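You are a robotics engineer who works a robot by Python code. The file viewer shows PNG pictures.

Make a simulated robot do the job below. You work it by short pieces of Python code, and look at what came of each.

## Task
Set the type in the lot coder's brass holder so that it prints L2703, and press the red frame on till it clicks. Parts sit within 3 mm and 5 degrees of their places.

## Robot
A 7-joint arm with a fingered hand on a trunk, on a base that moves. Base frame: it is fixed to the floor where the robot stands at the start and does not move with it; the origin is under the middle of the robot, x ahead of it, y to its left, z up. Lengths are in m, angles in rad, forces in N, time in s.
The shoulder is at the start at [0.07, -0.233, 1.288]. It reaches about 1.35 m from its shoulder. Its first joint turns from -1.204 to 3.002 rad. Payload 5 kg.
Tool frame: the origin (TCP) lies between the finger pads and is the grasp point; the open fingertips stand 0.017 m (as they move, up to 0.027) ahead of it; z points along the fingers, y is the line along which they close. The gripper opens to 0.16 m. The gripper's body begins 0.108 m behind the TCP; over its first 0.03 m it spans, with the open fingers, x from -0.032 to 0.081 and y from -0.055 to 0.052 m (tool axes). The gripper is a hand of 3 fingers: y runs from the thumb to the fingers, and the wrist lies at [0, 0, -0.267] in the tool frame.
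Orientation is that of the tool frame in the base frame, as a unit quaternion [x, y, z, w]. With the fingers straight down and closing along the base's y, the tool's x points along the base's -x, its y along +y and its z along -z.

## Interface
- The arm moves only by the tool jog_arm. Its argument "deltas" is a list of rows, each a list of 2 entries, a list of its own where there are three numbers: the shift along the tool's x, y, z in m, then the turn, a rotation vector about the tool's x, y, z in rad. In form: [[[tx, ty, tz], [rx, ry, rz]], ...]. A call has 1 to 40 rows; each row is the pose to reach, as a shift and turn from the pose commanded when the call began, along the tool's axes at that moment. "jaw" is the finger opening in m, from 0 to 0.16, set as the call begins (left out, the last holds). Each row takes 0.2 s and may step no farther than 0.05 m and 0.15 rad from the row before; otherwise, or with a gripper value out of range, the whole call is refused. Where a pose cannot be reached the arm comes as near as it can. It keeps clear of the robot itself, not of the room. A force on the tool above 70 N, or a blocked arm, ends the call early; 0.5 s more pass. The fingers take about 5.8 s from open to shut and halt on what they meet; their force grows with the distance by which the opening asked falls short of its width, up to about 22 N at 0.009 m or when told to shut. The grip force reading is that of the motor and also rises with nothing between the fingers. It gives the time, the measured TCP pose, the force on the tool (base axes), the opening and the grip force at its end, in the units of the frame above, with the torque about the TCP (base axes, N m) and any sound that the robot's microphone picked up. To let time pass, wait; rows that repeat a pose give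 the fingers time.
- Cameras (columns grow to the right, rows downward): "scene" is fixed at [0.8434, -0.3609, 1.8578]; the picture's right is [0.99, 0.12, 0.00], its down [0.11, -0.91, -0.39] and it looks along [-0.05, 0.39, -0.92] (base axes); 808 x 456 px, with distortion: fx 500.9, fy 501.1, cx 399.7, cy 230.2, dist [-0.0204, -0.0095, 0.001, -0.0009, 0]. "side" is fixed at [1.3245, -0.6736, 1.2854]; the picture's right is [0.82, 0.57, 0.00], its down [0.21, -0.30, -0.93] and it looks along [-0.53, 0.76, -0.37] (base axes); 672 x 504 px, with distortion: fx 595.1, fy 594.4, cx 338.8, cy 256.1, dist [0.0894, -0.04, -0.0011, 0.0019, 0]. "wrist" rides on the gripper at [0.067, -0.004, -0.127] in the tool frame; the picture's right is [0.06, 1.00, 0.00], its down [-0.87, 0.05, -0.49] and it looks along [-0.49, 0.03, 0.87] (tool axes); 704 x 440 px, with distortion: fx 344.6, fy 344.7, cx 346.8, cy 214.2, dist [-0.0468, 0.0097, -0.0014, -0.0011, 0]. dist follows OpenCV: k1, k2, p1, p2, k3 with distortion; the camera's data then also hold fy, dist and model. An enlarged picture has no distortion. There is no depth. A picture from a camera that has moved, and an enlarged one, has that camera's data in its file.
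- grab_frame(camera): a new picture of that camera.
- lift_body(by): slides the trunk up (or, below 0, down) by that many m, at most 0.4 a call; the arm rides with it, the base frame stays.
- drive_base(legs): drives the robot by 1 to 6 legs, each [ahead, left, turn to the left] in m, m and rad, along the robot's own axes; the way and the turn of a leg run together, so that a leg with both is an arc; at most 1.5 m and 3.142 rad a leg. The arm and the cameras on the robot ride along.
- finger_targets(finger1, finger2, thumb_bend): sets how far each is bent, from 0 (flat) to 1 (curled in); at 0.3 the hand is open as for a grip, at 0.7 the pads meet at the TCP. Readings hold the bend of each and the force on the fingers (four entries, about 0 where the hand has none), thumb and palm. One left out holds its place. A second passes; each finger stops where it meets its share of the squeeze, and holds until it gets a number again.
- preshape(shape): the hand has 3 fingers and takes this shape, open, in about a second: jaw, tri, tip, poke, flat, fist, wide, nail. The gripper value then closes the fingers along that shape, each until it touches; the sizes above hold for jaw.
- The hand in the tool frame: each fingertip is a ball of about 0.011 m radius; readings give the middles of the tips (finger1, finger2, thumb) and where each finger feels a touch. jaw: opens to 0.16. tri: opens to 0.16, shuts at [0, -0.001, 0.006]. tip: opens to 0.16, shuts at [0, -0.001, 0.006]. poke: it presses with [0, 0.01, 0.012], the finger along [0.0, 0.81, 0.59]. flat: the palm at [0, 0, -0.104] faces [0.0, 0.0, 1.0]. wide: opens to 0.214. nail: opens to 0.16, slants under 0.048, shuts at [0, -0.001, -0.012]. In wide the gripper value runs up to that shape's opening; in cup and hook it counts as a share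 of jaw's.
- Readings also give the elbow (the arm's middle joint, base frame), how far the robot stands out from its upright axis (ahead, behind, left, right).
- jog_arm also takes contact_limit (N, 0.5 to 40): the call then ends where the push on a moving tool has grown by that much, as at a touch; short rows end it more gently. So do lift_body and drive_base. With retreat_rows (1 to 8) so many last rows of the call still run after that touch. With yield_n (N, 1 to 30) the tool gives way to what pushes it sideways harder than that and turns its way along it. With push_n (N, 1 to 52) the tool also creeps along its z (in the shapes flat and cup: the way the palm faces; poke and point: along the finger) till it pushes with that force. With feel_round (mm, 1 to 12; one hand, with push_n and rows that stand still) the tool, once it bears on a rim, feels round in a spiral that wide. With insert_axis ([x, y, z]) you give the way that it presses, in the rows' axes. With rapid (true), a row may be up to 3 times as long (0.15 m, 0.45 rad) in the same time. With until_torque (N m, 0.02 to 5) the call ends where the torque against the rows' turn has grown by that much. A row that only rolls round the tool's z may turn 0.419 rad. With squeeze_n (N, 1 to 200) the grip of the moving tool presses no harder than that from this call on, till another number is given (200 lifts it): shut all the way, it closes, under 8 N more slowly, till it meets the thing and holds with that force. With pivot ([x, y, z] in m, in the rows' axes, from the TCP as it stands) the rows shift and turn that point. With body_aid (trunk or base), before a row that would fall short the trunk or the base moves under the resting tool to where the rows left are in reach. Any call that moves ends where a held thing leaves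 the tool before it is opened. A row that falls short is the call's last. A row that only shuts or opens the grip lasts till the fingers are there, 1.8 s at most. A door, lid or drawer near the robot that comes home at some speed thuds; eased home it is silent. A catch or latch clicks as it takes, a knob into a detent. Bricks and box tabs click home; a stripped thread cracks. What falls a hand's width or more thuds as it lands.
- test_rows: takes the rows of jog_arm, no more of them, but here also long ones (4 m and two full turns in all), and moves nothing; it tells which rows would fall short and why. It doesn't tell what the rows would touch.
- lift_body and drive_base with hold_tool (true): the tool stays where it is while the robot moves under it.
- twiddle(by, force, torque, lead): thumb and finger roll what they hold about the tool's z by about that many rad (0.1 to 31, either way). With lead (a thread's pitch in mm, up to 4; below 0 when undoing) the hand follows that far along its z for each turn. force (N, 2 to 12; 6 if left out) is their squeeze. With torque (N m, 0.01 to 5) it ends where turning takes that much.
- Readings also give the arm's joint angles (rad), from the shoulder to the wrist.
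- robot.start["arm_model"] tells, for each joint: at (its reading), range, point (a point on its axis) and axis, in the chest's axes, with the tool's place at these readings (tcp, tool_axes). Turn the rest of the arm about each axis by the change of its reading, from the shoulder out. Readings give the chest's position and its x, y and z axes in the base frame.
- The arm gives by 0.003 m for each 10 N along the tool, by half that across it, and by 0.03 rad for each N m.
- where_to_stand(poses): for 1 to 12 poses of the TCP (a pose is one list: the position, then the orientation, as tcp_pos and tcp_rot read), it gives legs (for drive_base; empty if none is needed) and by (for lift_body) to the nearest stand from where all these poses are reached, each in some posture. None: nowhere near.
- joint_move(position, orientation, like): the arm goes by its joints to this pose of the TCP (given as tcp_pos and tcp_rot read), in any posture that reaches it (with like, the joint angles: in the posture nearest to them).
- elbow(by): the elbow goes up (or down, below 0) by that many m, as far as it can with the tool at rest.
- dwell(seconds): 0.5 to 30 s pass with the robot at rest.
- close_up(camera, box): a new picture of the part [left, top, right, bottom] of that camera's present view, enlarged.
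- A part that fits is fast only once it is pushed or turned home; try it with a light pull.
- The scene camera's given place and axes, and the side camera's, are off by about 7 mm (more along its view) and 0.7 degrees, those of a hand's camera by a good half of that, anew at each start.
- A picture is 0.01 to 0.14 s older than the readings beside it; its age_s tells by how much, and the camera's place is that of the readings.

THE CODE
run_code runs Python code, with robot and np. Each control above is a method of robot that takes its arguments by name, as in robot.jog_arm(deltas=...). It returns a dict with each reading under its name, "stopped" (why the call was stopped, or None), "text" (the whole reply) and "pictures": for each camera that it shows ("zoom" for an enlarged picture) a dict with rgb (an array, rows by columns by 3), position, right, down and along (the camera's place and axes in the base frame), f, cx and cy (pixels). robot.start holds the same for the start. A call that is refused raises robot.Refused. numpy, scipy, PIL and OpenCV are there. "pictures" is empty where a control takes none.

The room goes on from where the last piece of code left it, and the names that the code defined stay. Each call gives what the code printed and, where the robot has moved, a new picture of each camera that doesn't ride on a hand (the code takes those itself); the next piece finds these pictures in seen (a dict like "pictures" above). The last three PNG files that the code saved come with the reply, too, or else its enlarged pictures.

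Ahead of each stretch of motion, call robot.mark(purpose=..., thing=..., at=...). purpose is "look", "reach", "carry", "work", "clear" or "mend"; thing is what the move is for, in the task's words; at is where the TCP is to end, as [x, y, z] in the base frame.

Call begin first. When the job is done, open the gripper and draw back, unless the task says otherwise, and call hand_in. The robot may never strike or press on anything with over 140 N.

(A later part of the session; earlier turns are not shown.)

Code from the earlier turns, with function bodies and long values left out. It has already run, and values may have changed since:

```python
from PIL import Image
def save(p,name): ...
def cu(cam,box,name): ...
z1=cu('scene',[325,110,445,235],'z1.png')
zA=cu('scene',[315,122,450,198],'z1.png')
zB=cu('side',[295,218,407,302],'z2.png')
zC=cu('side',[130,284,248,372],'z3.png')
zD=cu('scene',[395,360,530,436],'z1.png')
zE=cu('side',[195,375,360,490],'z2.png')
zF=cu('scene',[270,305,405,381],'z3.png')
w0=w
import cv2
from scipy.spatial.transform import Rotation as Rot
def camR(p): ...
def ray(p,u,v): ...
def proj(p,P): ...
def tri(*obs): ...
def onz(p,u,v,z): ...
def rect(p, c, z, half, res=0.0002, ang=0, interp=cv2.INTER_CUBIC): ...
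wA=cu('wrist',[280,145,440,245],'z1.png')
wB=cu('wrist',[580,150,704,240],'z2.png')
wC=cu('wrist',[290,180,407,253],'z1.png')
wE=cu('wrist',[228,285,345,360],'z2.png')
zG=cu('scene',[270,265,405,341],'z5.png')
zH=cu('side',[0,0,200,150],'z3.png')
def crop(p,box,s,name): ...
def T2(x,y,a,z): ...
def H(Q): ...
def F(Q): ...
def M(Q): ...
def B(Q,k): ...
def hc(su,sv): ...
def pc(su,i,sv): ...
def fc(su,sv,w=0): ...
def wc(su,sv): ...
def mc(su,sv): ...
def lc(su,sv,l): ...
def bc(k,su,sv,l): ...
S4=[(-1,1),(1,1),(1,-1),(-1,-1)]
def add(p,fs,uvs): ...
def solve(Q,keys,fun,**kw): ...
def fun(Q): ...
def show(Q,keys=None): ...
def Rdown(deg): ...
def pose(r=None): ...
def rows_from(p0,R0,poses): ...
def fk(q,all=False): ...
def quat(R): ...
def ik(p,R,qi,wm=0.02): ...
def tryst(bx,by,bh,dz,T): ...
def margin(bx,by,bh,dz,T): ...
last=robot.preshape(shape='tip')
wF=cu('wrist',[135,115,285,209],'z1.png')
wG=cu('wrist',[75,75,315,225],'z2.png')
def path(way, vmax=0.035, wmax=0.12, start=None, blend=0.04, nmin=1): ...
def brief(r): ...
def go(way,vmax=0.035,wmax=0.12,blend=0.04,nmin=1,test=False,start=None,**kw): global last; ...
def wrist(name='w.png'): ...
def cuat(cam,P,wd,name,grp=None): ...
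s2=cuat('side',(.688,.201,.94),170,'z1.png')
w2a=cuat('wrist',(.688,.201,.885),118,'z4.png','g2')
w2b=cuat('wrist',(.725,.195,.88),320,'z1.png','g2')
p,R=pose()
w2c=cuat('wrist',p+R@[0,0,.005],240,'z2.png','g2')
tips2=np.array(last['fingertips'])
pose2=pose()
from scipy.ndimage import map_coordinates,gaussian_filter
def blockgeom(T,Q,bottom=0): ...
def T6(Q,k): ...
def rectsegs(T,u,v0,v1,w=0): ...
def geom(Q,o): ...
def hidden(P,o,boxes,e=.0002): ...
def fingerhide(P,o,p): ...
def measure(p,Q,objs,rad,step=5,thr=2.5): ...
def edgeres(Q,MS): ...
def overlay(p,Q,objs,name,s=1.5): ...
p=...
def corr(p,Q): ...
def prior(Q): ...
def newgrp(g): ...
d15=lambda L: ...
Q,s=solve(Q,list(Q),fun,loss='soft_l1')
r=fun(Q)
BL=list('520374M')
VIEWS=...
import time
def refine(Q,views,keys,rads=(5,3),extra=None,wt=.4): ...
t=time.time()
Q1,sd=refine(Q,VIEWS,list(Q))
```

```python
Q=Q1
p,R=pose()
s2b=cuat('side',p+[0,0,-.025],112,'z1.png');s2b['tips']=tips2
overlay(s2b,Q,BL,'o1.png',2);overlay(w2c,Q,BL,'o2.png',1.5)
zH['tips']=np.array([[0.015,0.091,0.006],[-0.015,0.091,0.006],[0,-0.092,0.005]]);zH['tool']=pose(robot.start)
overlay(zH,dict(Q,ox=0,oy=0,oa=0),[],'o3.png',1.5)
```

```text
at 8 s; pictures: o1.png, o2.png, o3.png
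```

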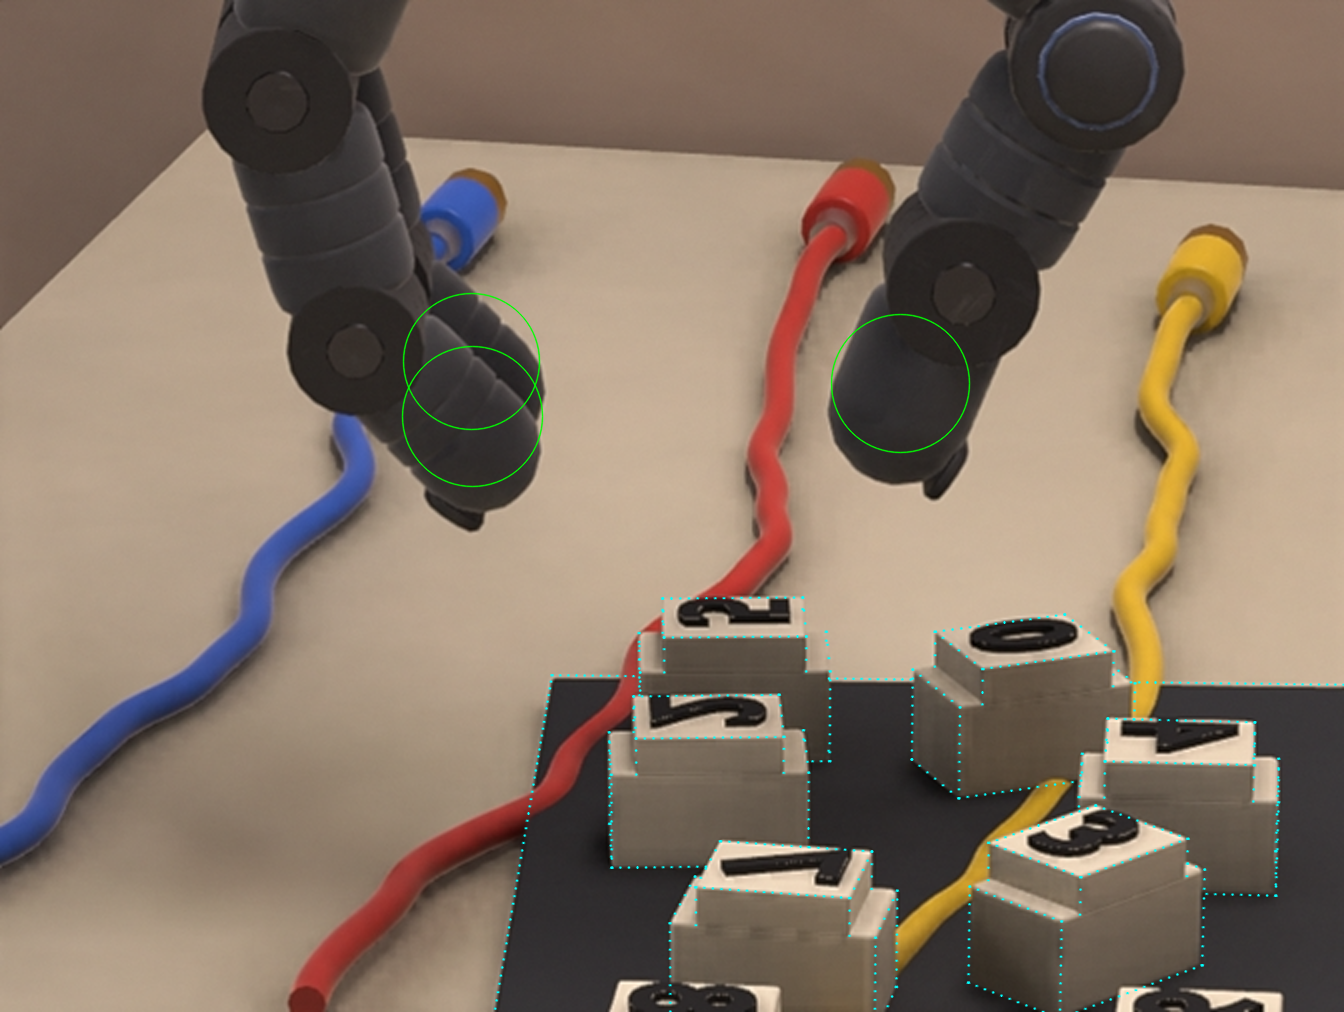

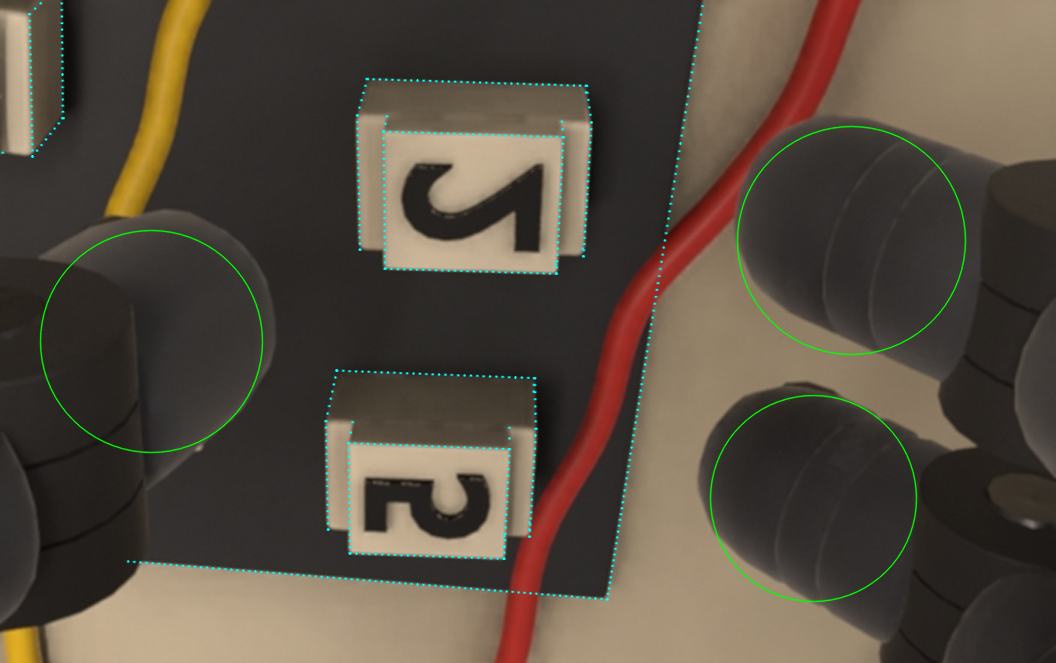

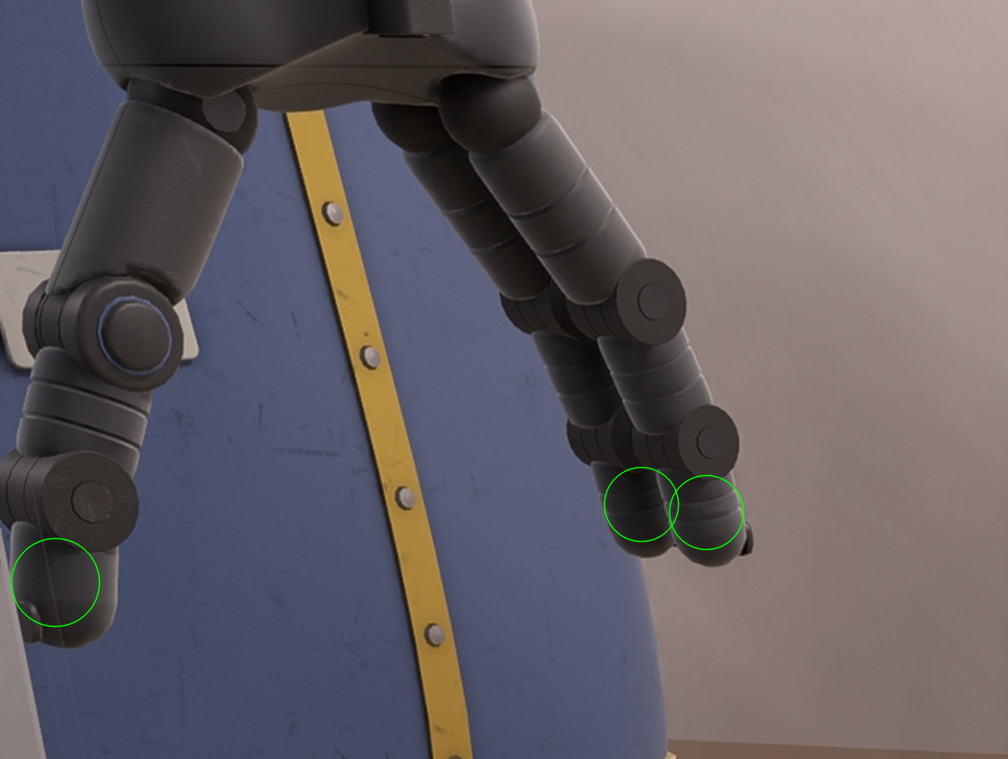

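```python
TIP=[]
tn2=np.array([[.015,.033,.0056],[-.015,.033,.0056],[0,-.0348,.0047]]);tn0=zH['tips']
def addtip(p,tool,tips,s,L,pre=False):
    for i,pts in enumerate(L):
        for u,v in pts:TIP.append((p,tool[0]+tool[1]@tips[i],i,(u+.5)/s-.5,(v+.5)/s-.5,pre))
addtip(s2b,pose2,tn2,2,[[(540,445),(533,480),(512,503),(490,509)],[],[(829,410),(838,448),(862,474),(895,484),(920,481)]])
w2n={k:v for k,v in w2c.items() if k!='grp'}
addtip(w2n,pose2,tn2,1.5,[[(836,114),(790,124),(752,160),(735,210),(748,260),(775,292)],[(780,385),(735,405),(705,445),(699,485),(715,535),(745,565)],[(165,209),(205,218),(245,250),(270,295),(275,335),(262,385)]])
addtip(zH,pose(robot.start),tn0,1.5,[[(648,557),(620,545)],[(712,567),(685,555),(738,555)],[(70,647),(100,635),(116,600)]],True)
w0n={k:v for k,v in w0.items() if k!='grp'}
addtip(w0n,pose(robot.start),tn0,1,[[(523,183),(530,165),(548,159)],[(504,235),(510,222),(522,217)],[(165,188),(155,170),(138,164)]])
Q.update(rf=.010,rt=.0115)
def tipres(Q):
    r=[];cc={}
    for p,C,i,u,v,pre in TIP:
        if id(p) not in cc:cc[id(p)]=corr(p,dict(Q,ox=0,oy=0,oa=0) if pre else Q)
        o,d=ray(cc[id(p)],u,v);w=C-o
        r.append((np.linalg.norm(w-(w@d)*d)-(Q['rt'] if i==2 else Q['rf']))/(.0015 if pre else .0008))
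    return np.array(r)
Q,sd=refine(Q,VIEWS,list(Q),rads=(3,),extra=tipres)
show(Q);print((tipres(Q)).round(1));show(sd,['mz','x2','y2','hx','hy','hz'])
overlay(s2b,Q,BL,'o1.png',1.5);overlay(w2c,Q,BL,'o2.png',1.5)
```

```text
n 8038 med 0.3 rms 0.66
{'hx': 705.52, 'hy': -165.01, 'hz': 889.23, 'ha': 24.2, 'HU': 23.91, 'HV': 75.96, 'PU': 16.45, 'PV': 10.76, 'pit': 23.78, 'pd': 6.33, 'BU': 15.98, 'BV': 9.98, 'TU': 11.94, 'b1': 16.13, 'b2': 22.33, 'mz': 865.89, 'fx': 963.5, 'fy': -270.4, 'fz': 873.81, 'fa': -65.83, 'FU': 23.94, 'FV': 75.88, 'WU': 13.03, 'WV': 58.65, 'fh': 13.05, 'Lu': 0.01, 'Lv': -0.17, 'mx': 739.9, 'my': 198.8, 'ma': 33.98, 'MU': 69.7, 'MV': 120.58, 'x5': 659.95, 'y5': 251.52, 'a5': 37.1, 'x2': 685.22, 'y2': 209.47, 'a2': 37.82, 'x0': 706.46, 'y0': 270.22, 'a0': 57.71, 'x3': 766.27, 'y3': 198.71, 'a3': -100.89, 'x7': 735.1, 'y7': 161.03, 'a7': 25.15, 'x4': 753.83, 'y4': 244.73, 'a4': 31.84, 'scene0': 2.09, 'scene1': 3.44, 'scene2': -9.03, 'scene3': 8.15, 'scene4': 8.06, 'scene5': -2.32, 'side0': 3.65, 'side1': -0.63, 'side2': -3.54, 'side3': 1.82, 'side4': -6.61, 'side5': -6.44, 'wrist0': 2.15, 'wrist1': -1.18, 'wrist2': -5.63, 'wrist3': 1.75, 'wrist4': 3.01, 'wrist5': 3.43, 'ox': -0.77, 'oy': -1.56, 'oa': 1.7, 'g0_0': -0.14, 'g0_1': -0.09, 'g0_2': 0.2, 'g0_3': 0.87, 'g0_4': -0.1, 'g0_5': -0.27, 'g1_0': 0.08, 'g1_1': -0.2, 'g1_2': -0.53, 'g1_3': -0.62, 'g1_4': 0.12, 'g1_5': -0.29, 'g2_0': -0.27, 'g2_1': 0.1, 'g2_2': 0.39, 'g2_3': 0.46, 'g2_4': 0.02, 'g2_5': -0.05, 'rf': 10.59, 'rt': 11.75}
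[ 0.   0.4  0.5 -0.3 -0.2 -0.   0.2 -0.  -0.2  0.2  0.8  0.6  0.3 -0.7 -1.4 -0.2 -0.   0.1  0.1  0.2  0.3  0.2  0.3 -0.1 -0.2 -0.2  0.1  0.2 -0.2  0.3 -0.1
  0.1 -0.2  0.   0.6  0.3 -0.  -1.6  0.5  0.4 -0.7  0.4  0.3 -0.5]
{'hx': 1.27, 'hy': 0.85, 'hz': 0.51, 'mz': 0.51, 'x2': 0.45, 'y2': 0.48}
at 8 s; pictures: o1.png, o2.png
```

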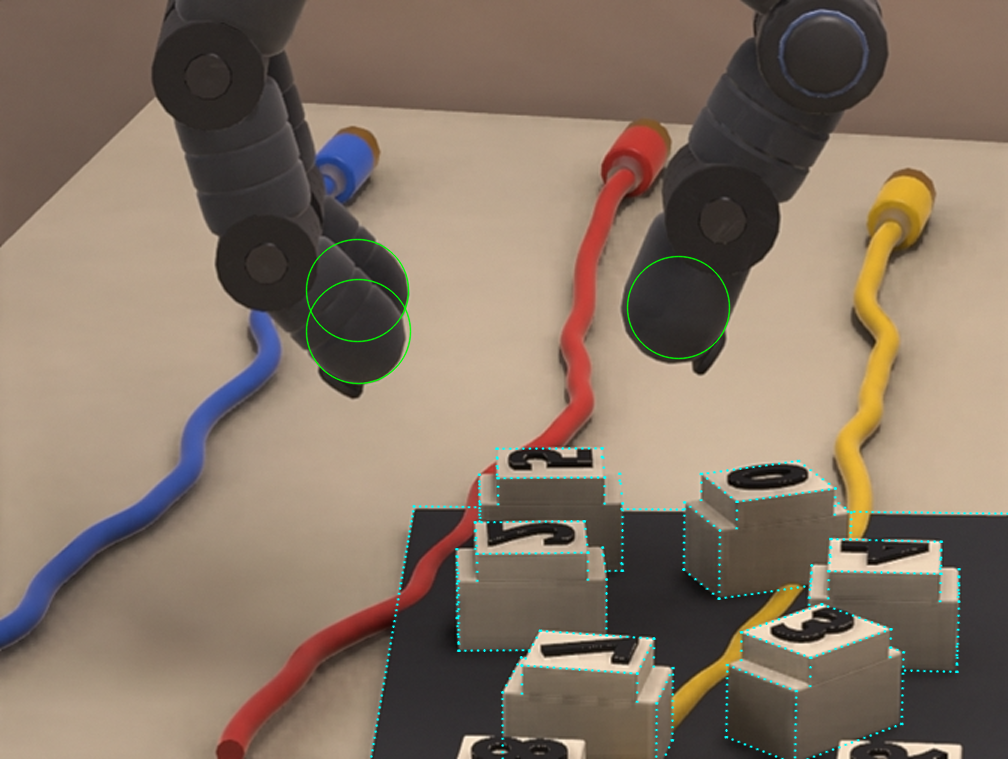

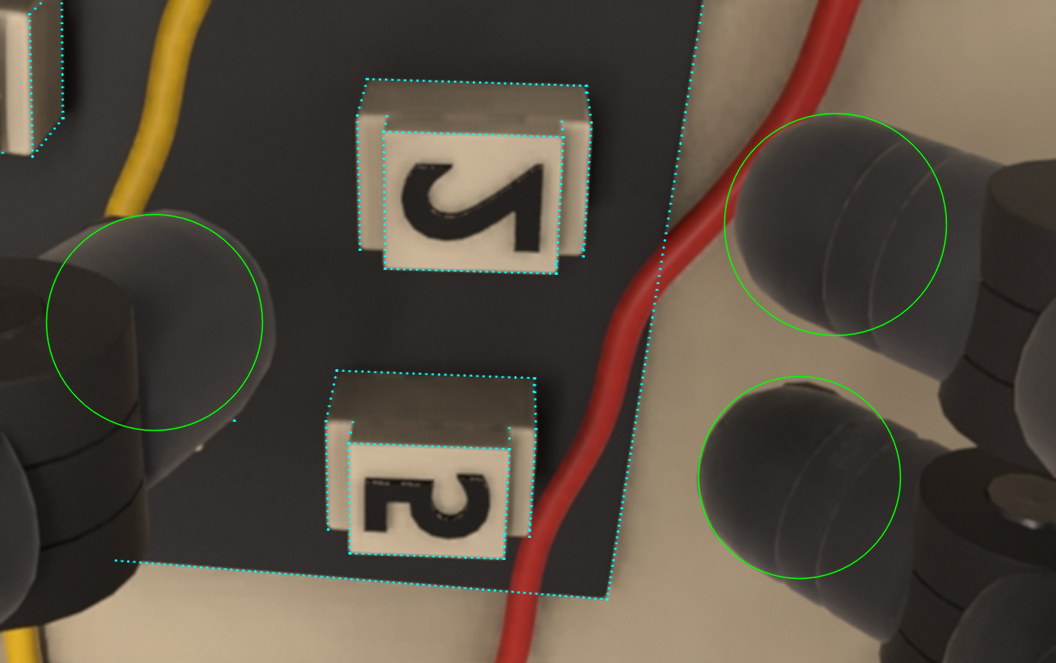

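```python
def pickpose(k,dz=0.0003):return np.array([Q['x'+k],Q['y'+k],Q['mz']+.0161+.0055+dz]),Rdown(np.degrees(Q['a'+k])+180)
tp=pickpose('2');print(tp[0])
robot.mark(purpose='reach',thing='type 2',at=tp[0].tolist())
go([(tp[0]+[0,0,.03],tp[1]),tp],vmax=.014,blend=.012)
def handview(name,grp,wd=220,dz=.008):
    p,R=pose();w=cuat('wrist',p+R@[0,0,dz],wd,name,grp);w['tips']=np.array(last['fingertips']);return w
def sideview(name,wd=112,dz=.012):
    p,R=pose();w=cuat('side',p+R@[0,0,dz],wd,name);w['tips']=np.array(last['fingertips']);return w
w3=handview('z1.png','g3');s3=sideview('z2.png')
overlay(w3,Q,BL,'z1.png');overlay(s3,Q,BL,'z2.png')
```

```text
[0.6852 0.2095 0.8878]
stop None | tcp [0.6853 0.21   0.8868] yaw 217.95 z [-0.0072  0.0035 -1.    ] | F [0.4, -0.1, -0.6] T [0.02, -0.01, -0.02] | open 0.0442 grip 0.1
  tips [[0.0146, 0.0322, 0.0053], [-0.0152, 0.0333, 0.0056], [-0.0001, -0.0353, 0.0047]] ff [0.0, 0.0, 0.1, 0.0, 0.0, 0.0] q [-0.925, 2.349, 0.548, 2.135, -0.901, 0.112, -0.276]
at 10 s; pictures: scene, side, z1.png, z2.png
```

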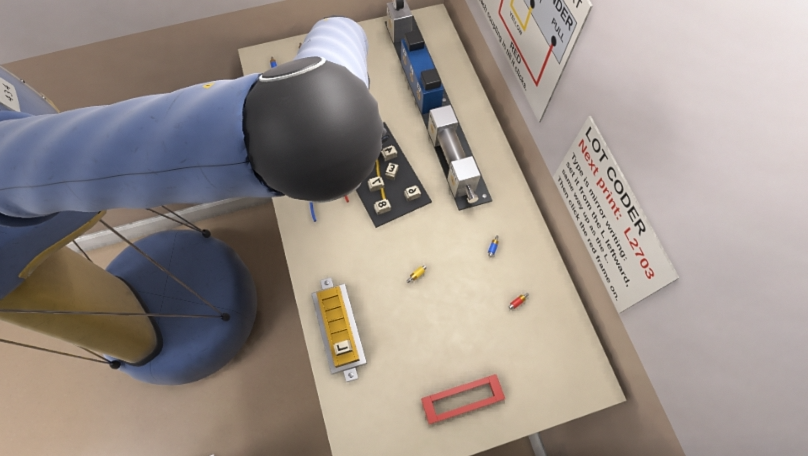

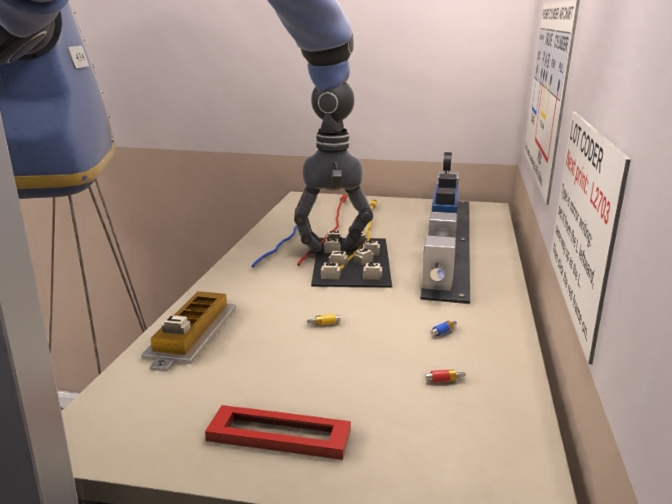

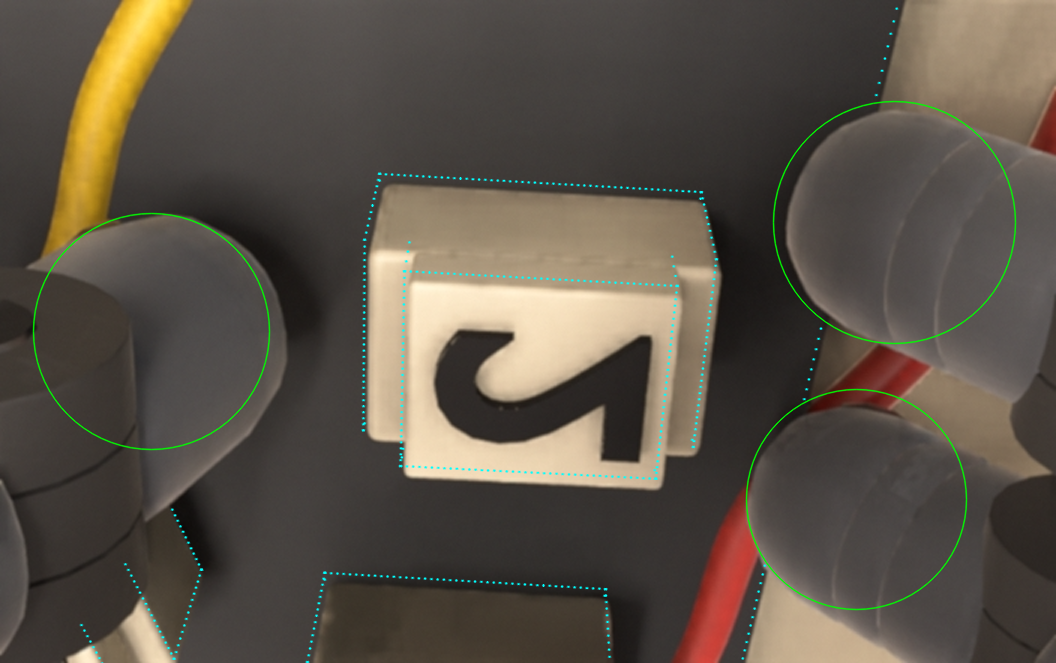

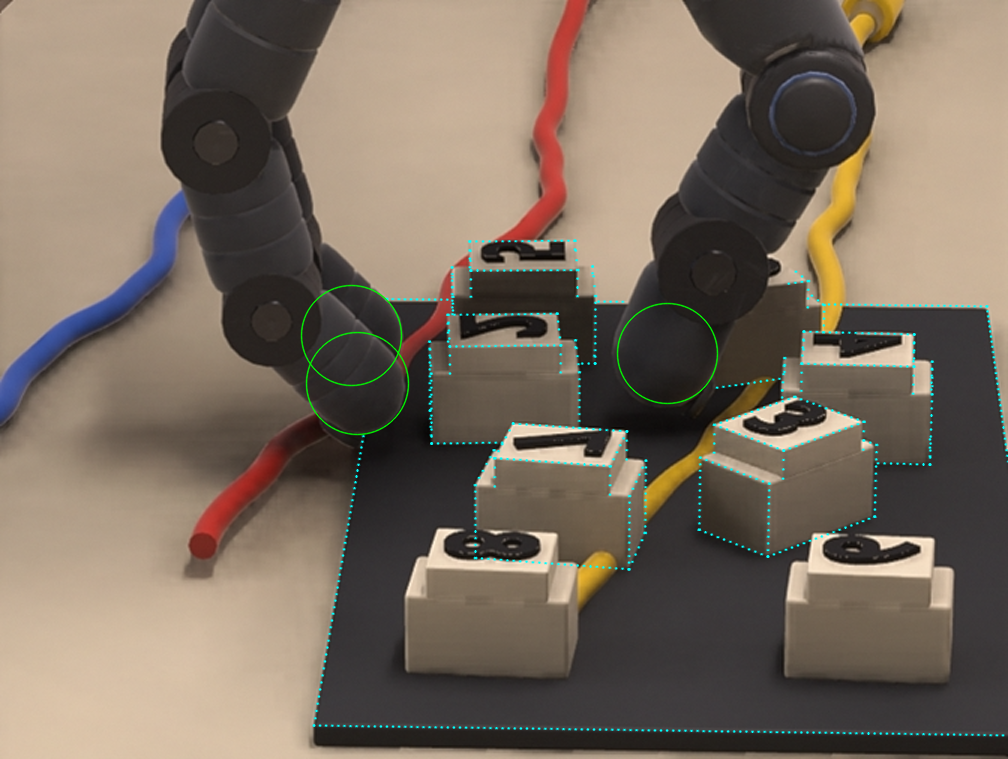

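```python
def gk(g):return [f'{g}_{i}' for i in range(6)]
newgrp('g3');Q,_=refine(Q,[(w3,BL)],gk('g3'),rads=(12,6,3))
show(Q,gk('g3'))
VIEWS.append((w3,BL))
Q,sd=refine(Q,VIEWS,list(Q),rads=(3,),extra=tipres);show(Q,gk('g3')+gk('g2')+['mz','x2','y2','a2','hx','hy','hz']+[f'wrist{i}' for i in range(6)])
def truetool(w,Q):
    # tool pose in the model's world, as seen through this wrist picture
    a=corr({k:v for k,v in w.items() if k!='grp'},Q);b=corr(w,Q);D=camR(b)@camR(a).T;t,R=w['tool']
    return b['position']+D@(t-a['position']),D@R
def intool(w,T):
    t,R=truetool(w,Q);u=R.T@(T(1,0,0)-T(0,0,0));return R.T@(T(0,0,Q['b1'])-t)*1000,np.degrees(np.arctan2(u[0],-u[1]))
print(intool(w3,B(Q,'2')))
```

```text
n 335 med 0.22 rms 0.45
{'g3_0': 0.66, 'g3_1': -0.11, 'g3_2': -0.54, 'g3_3': -1.15, 'g3_4': -1.2, 'g3_5': -0.07}
n 8370 med 0.3 rms 0.65
{'hx': 705.37, 'hy': -164.55, 'hz': 889.32, 'mz': 866.0, 'x2': 685.0, 'y2': 209.6, 'a2': 37.83, 'wrist0': 2.06, 'wrist1': -1.2, 'wrist2': -5.38, 'wrist3': 2.09, 'wrist4': 3.28, 'wrist5': 3.26, 'g2_0': -0.47, 'g2_1': 0.15, 'g2_2': 0.52, 'g2_3': 0.86, 'g2_4': 0.31, 'g2_5': -0.01, 'g3_0': 0.47, 'g3_1': -0.05, 'g3_2': -0.36, 'g3_3': -0.85, 'g3_4': -0.81, 'g3_5': -0.01}
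(array([-0.3274,  0.8218,  4.2524]), np.float64(0.11893460586200162))
at 10 s; pictures: none, as the robot has not moved
```

```python
row=[[-.0003,.0005,-.0012],[0,0,0]]
last=robot.jog_arm(deltas=[row]*3,jaw=0,squeeze_n=6);brief(last);print([l for l in last['text'].split('\n') if 'touch' in l or 'sound' in l or 'feel' in l])
w4=handview('z1.png','g4');s4=sideview('z2.png')
overlay(w4,Q,BL,'z1.png');overlay(s4,Q,BL,'z2.png')
```

```text
stop None | tcp [0.6849 0.2107 0.8887] yaw 217.95 z [-0.0072  0.0035 -1.    ] | F [0.6, -0.4, 0.9] T [0.0, -0.03, -0.01] | open 0.0252 grip 5.5
  tips [[0.0147, 0.026, 0.0071], [-0.0156, 0.0239, 0.0063], [0.0001, -0.025, 0.0049]] ff [1.0, 0.9, 0.0, 0.0, 2.1, 0.0] q [-0.922, 2.351, 0.548, 2.136, -0.902, 0.113, -0.274]
['touch: [[0.0122, 0.0165, 0.0066], [-0.0083, 0.0173, 0.007], [0.0001, -0.0151, 0.0069]]']
at 11 s; pictures: scene, side, z1.png, z2.png
```

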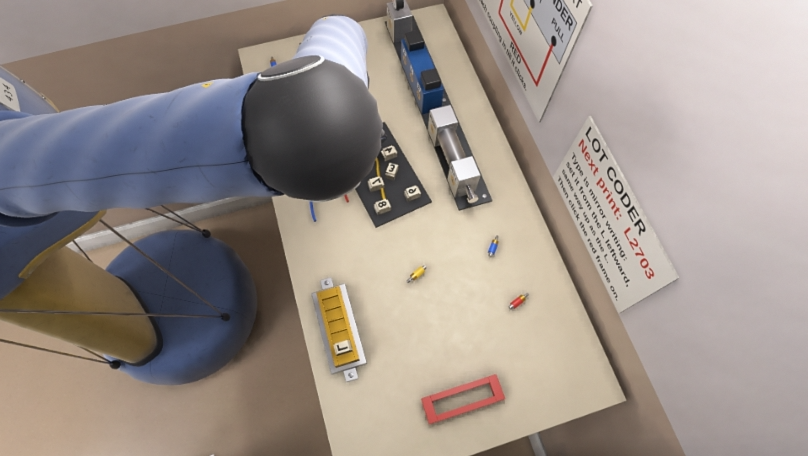

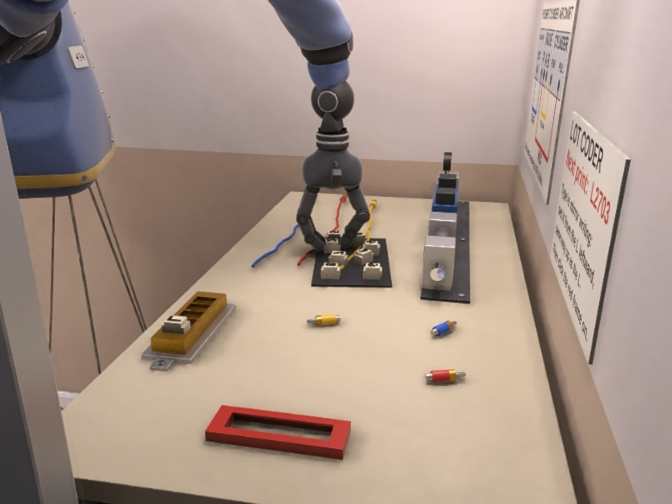

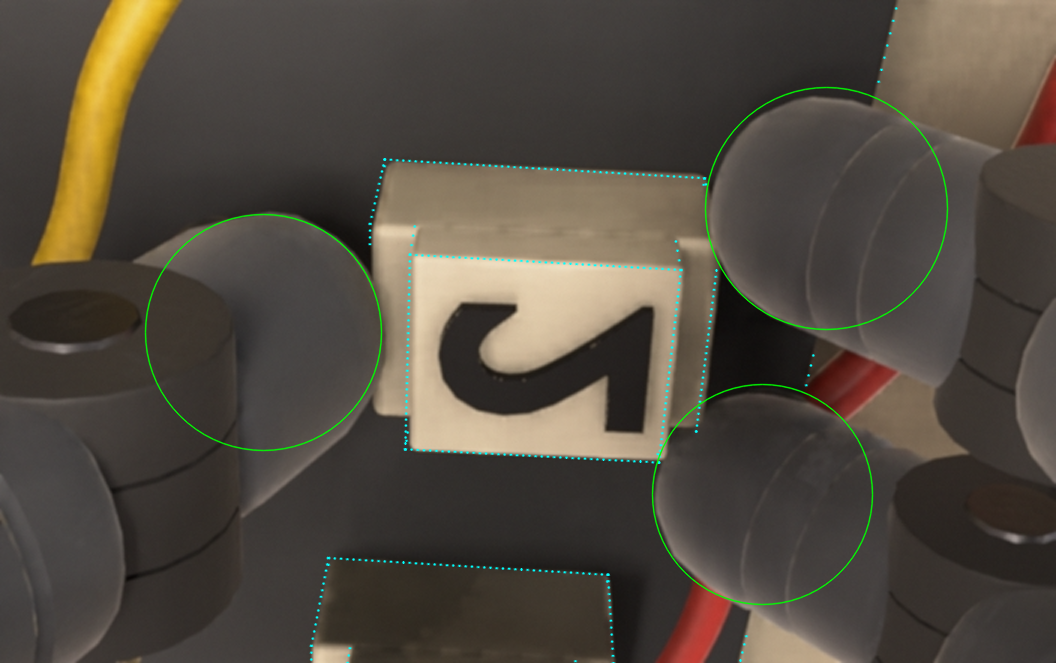

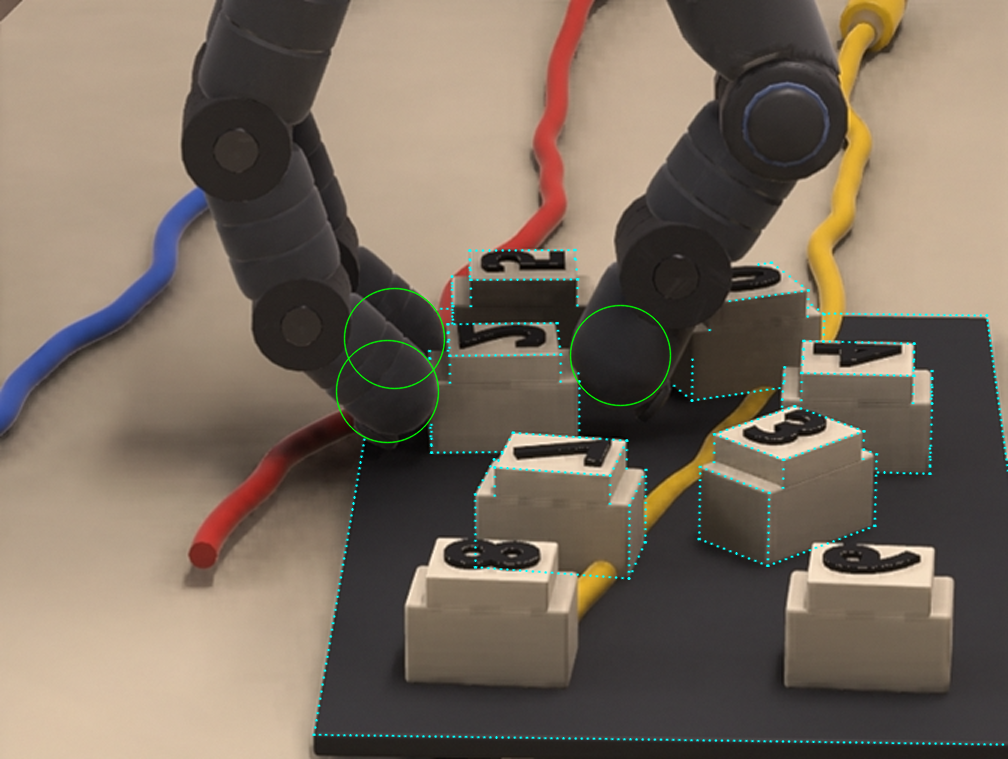

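```python
def pocket(i,h=0):return H(Q)(0,(i-2)*Q['pit'],h)
def info(r):print([l for l in r['text'].split('\n') if l.split(':')[0] not in ('clock','tcp_pos','tcp_rot','wrist_force','ft_torque','opening','grasp_force','shape','bend','finger forces','fingertips','joint angles','elbow',"joints allow a turn about the tool's z of",'trunk travel left (down, up)','robot x, y, heading','stands out','chest position','chest axes')])
RH=Rdown(np.degrees(Q['ha'])+180)
robot.mark(purpose='carry',thing='type 2',at=pocket(1,.018).tolist())
p,R=pose()
go([(p+[0,0,.075],R),(pocket(1,.075),RH),(pocket(1,.043),RH)],vmax=.03,blend=.03);info(last)
w5=handview('z1.png','g5');s5=sideview('z2.png',dz=.03);w5b=handview('z3.png','g5',420,.03)
overlay(w5b,Q,['H','L'],'z3.png');overlay(s5,Q,['H','L'],'z2.png')
```

```text
stop None | tcp [ 0.7172 -0.1874  0.933 ] yaw 204.40 z [ 0.0023 -0.0038 -1.    ] | F [-0.2, 0.1, 0.2] T [0.03, -0.01, 0.0] | open 0.0256 grip 6.2
  tips [[0.0151, 0.0246, 0.0061], [-0.0153, 0.0233, 0.0059], [0.0005, -0.0236, 0.0043]] ff [3.9, 2.0, 0.0, 0.1, 5.5, 0.0] q [0.424, 2.026, -0.798, 2.297, -1.061, 0.091, -0.709]
['touch: [[0.012, 0.0164, 0.0072], [-0.008, 0.0185, 0.0078], [-0.0003, -0.0136, 0.0059]]']
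at 17 s; pictures: scene, side, z1.png, z3.png, z2.png
```

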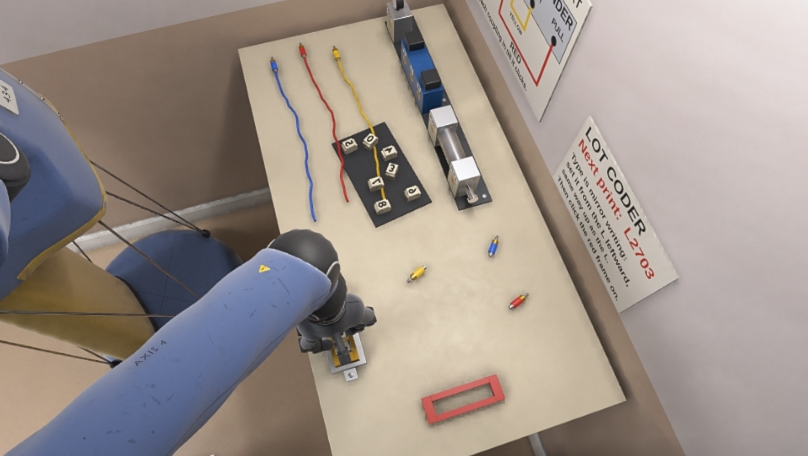

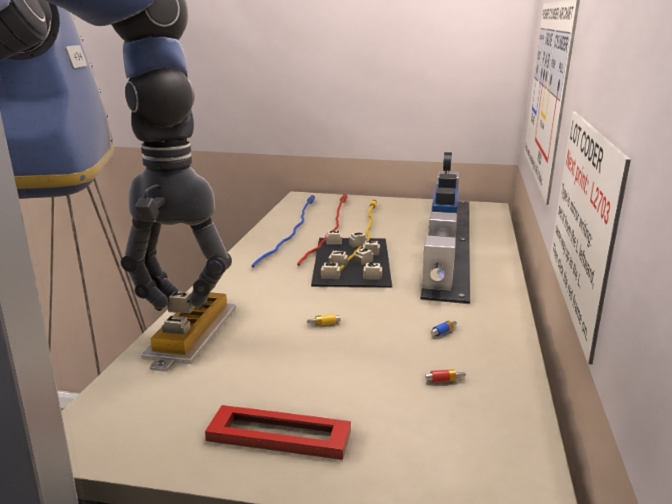

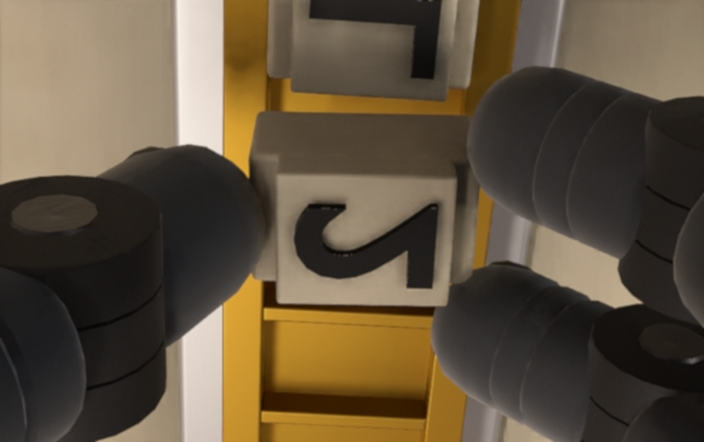

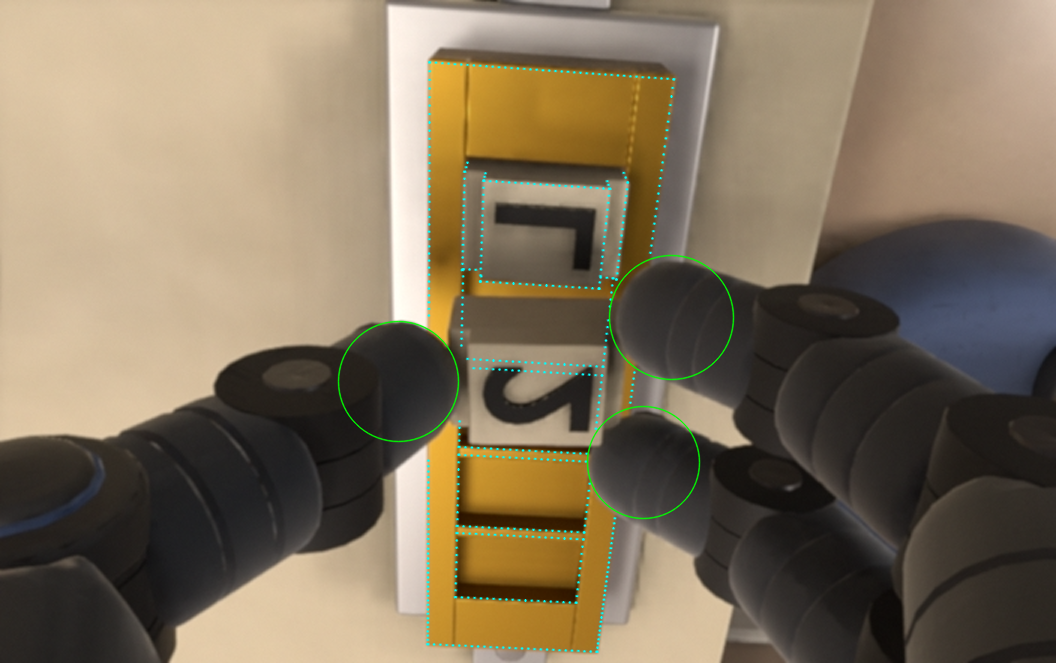

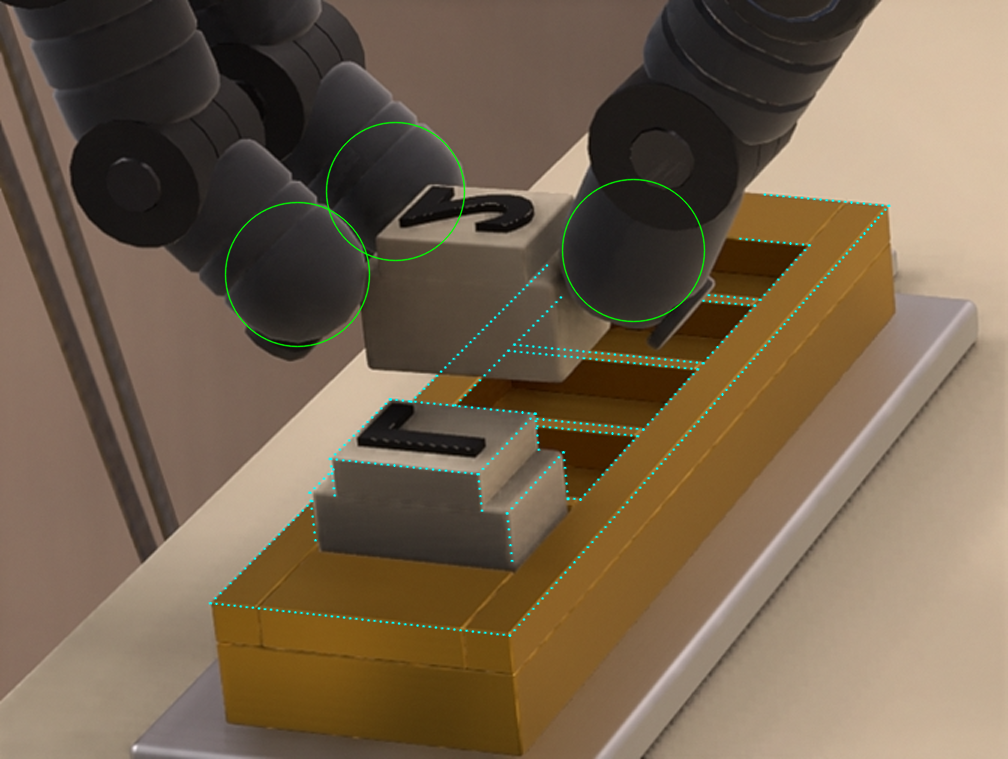

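```python
print(last['elbow'])
KK=lambda k:[k+c for c in 'xyzapr']
def setK(k,t,R):
    a,p_,r=Rot.from_matrix(R).as_euler('ZYX');Q.update(zip(KK(k),[*t,a,p_,r]))
def getK(k):return np.array([Q[k+c] for c in 'xyz']),Rot.from_euler('ZYX',[Q[k+c] for c in 'apr']).as_matrix()
RTB=np.array([[0,-1,0],[-1,0,0],[0,0,-1.]]).T
def relH(k,i):
    t,R=getK(k);Rh=Rot.from_euler('z',Q['ha']).as_matrix()
    print(k,'in pocket',i,'u,v,h mm',(Rh.T@(t-pocket(i))*1000).round(2),'yaw,pitch,roll',Rot.from_matrix(Rh.T@R).as_euler('ZYX',degrees=True).round(2))
def ptfit(k,obs):
    global Q
    def f(q):
        T=T6(q,k)
        return np.concatenate([proj(corr(p,q),T(su*(q['TU'] if l==2 else q['BU']),sv*q['BV'],[0,q['b1'],q['b2']][l]))[0]-uv for p,(su,sv,l),uv in obs])
    Q,s=solve(Q,KK(k),f);print('pt rms',np.sqrt(np.mean(s.fun**2)))
p,R=pose();setK('K2',p+R@[0,.001,.0227],R@RTB);newgrp('g5')
Q,_=refine(Q,[(w5b,['H','L','K2'])],gk('g5')+KK('K2'),rads=(5,3))
ptfit('K2',[(w5,(1,-1,2),(277,173)),(w5,(-1,-1,2),(458,176)),(w5,(-1,1,2),(447,306)),(w5,(1,1,2),(275,303)),(w5,(1,-1,0),(258,112)),
            (s5,(-1,-1,2),(376/1.5,237/1.5)),(s5,(1,-1,2),(528/1.5,246/1.5)),(s5,(-1,-1,0),(366/1.5,369/1.5)),(s5,(1,-1,0),(565/1.5,383/1.5))])
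O=['H','L','K2']
Q,sd=refine(Q,[(w5b,O),(w5,O),(s5,O)],gk('g5')+KK('K2'),rads=(4,3));relH('K2',1);show(Q,gk('g5'));show(sd)
VIEWS+=[(w5b,O),(w5,O),(s5,O)]
Q,sd=refine(Q,VIEWS,list(Q),rads=(3,),extra=tipres);relH('K2',1);show(Q,gk('g5')+['hx','hy','hz','ha','pd','PU','PV','pit','Lu','Lv'])
overlay(w5,Q,O,'z1.png');overlay(s5,Q,O,'z2.png')
```

```text
[0.543, -0.5194, 1.501]
n 436 med 0.31 rms 0.5
pt rms 1.1608270954657578
n 1439 med 0.31 rms 0.7
K2 in pocket 1 u,v,h mm [ 0.1  -3.18 20.93] yaw,pitch,roll [ 2.22 -0.56 -0.54]
{'g5_0': -0.2, 'g5_1': 0.43, 'g5_2': -1.25, 'g5_3': 0.46, 'g5_4': 0.24, 'g5_5': 0.44}
{'g5_0': 0.21, 'g5_1': 0.18, 'g5_2': 0.2, 'g5_3': 1.06, 'g5_4': 1.23, 'g5_5': 0.87, 'K2x': 0.14, 'K2y': 0.11, 'K2z': 0.1, 'K2a': 5.99, 'K2p': 7.18, 'K2r': 4.44}
n 9805 med 0.3 rms 0.65
K2 in pocket 1 u,v,h mm [ 0.09 -3.16 20.91] yaw,pitch,roll [ 2.2  -0.55 -0.5 ]
{'hx': 705.49, 'hy': -164.63, 'hz': 889.45, 'ha': 24.25, 'PU': 16.45, 'PV': 10.73, 'pit': 23.75, 'pd': 6.32, 'Lu': -0.03, 'Lv': -0.16, 'g5_0': -0.11, 'g5_1': 0.28, 'g5_2': -0.91, 'g5_3': 0.36, 'g5_4': 0.09, 'g5_5': 0.26}
at 17 s; pictures: z1.png, z2.png
```

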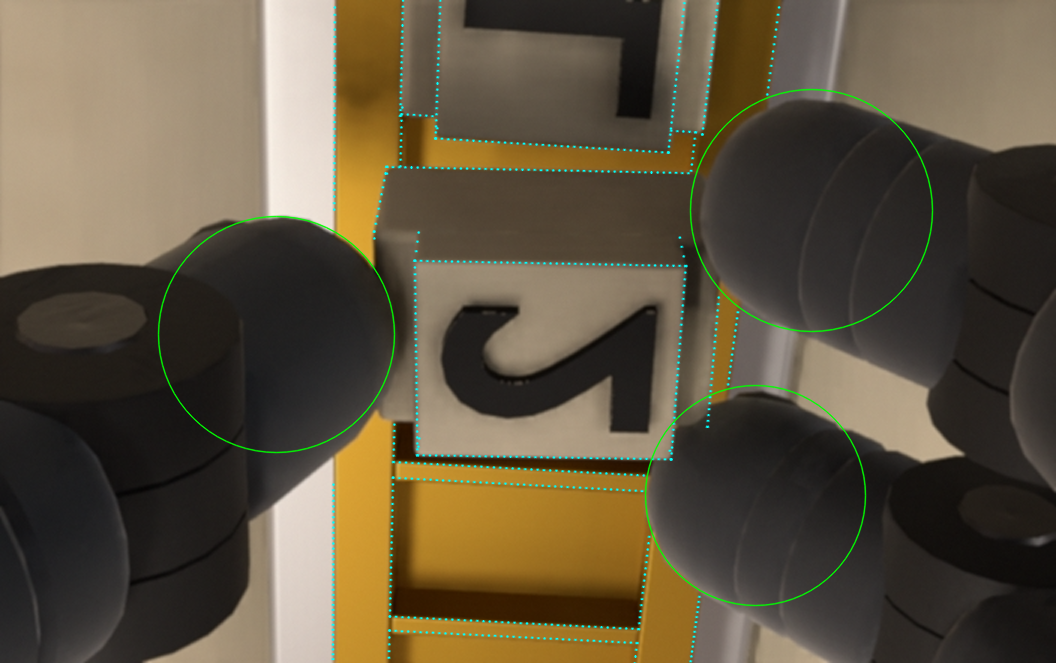

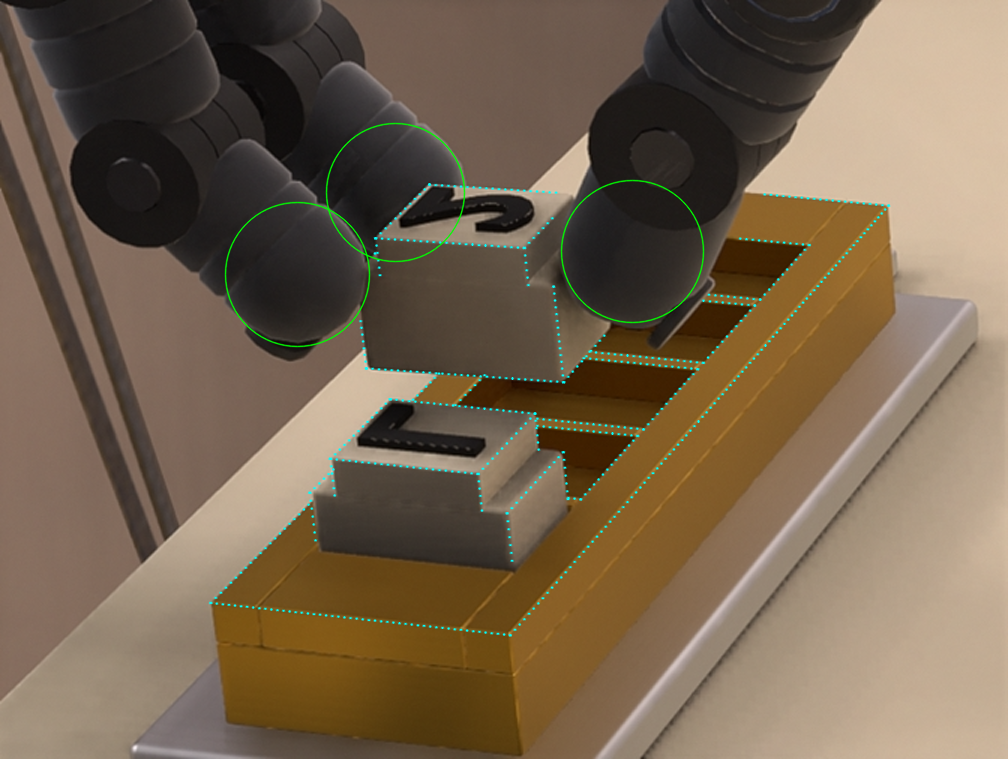

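```python
def toolfor(k,tgt,Rt=None):
    t,R=getK(k);Rt=Rot.from_euler('z',Q['ha']).as_matrix() if Rt is None else Rt;D=Rt@R.T;p,Rp=pose()
    return tgt+D@(p-t),D@Rp
gi=[5]
def look(k,O,prev,i,rads=(8,4,3),sidedz=.015):
    # carry the model along with the tool, then refit it in new pictures
    global Q,wa,wb,sa
    if prev is not None:
        p,R=pose();D=R@prev[1].T;t,Rk=getK(k);setK(k,p+D@(t-prev[0]),D@Rk)
    gi[0]+=1;g=f'g{gi[0]}';newgrp(g)
    wa=handview('z1.png',g);wb=handview('z3.png',g,420,.03);sa=sideview('z2.png',dz=sidedz)
    Q,_=refine(Q,[(wb,O)],gk(g)[:3]+KK(k)[:2],rads=(6,))
    Q,sd=refine(Q,[(wb,O),(wa,O),(sa,O)],gk(g)+KK(k),rads=rads);relH(k,i);show(Q,gk(g))
    overlay(wb,Q,O,'z3.png',1);overlay(wa,Q,O,'z1.png',1.2);overlay(sa,Q,O,'z2.png',1.2)
pv=pose()
go([toolfor('K2',pocket(1,.014)),toolfor('K2',pocket(1,.003))],vmax=.005,blend=.003)
look('K2',O,pv,1)
```

```text
stop None | tcp [ 0.7164 -0.1823  0.9147] yaw 202.27 z [-0.0133  0.0017 -0.9999] | F [0.0, -1.0, -0.5] T [0.0, 0.03, -0.01] | open 0.0256 grip 5.8
  tips [[0.0151, 0.0246, 0.0061], [-0.0153, 0.0233, 0.0059], [0.0005, -0.0236, 0.0043]] ff [3.9, 2.0, 0.0, 0.0, 5.5, 0.0] q [0.412, 1.997, -0.808, 2.286, -1.056, 0.075, -0.67]
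n 433 med 0.47 rms 1.56
n 1144 med 0.39 rms 0.83
K2 in pocket 1 u,v,h mm [4.45 1.84 3.13] yaw,pitch,roll [-2.8  -5.64 -0.19]
{'g6_0': 0.66, 'g6_1': -0.02, 'g6_2': 1.41, 'g6_3': 2.09, 'g6_4': 0.14, 'g6_5': 0.43}
at 18 s; pictures: scene, side, z3.png, z1.png, z2.png
```

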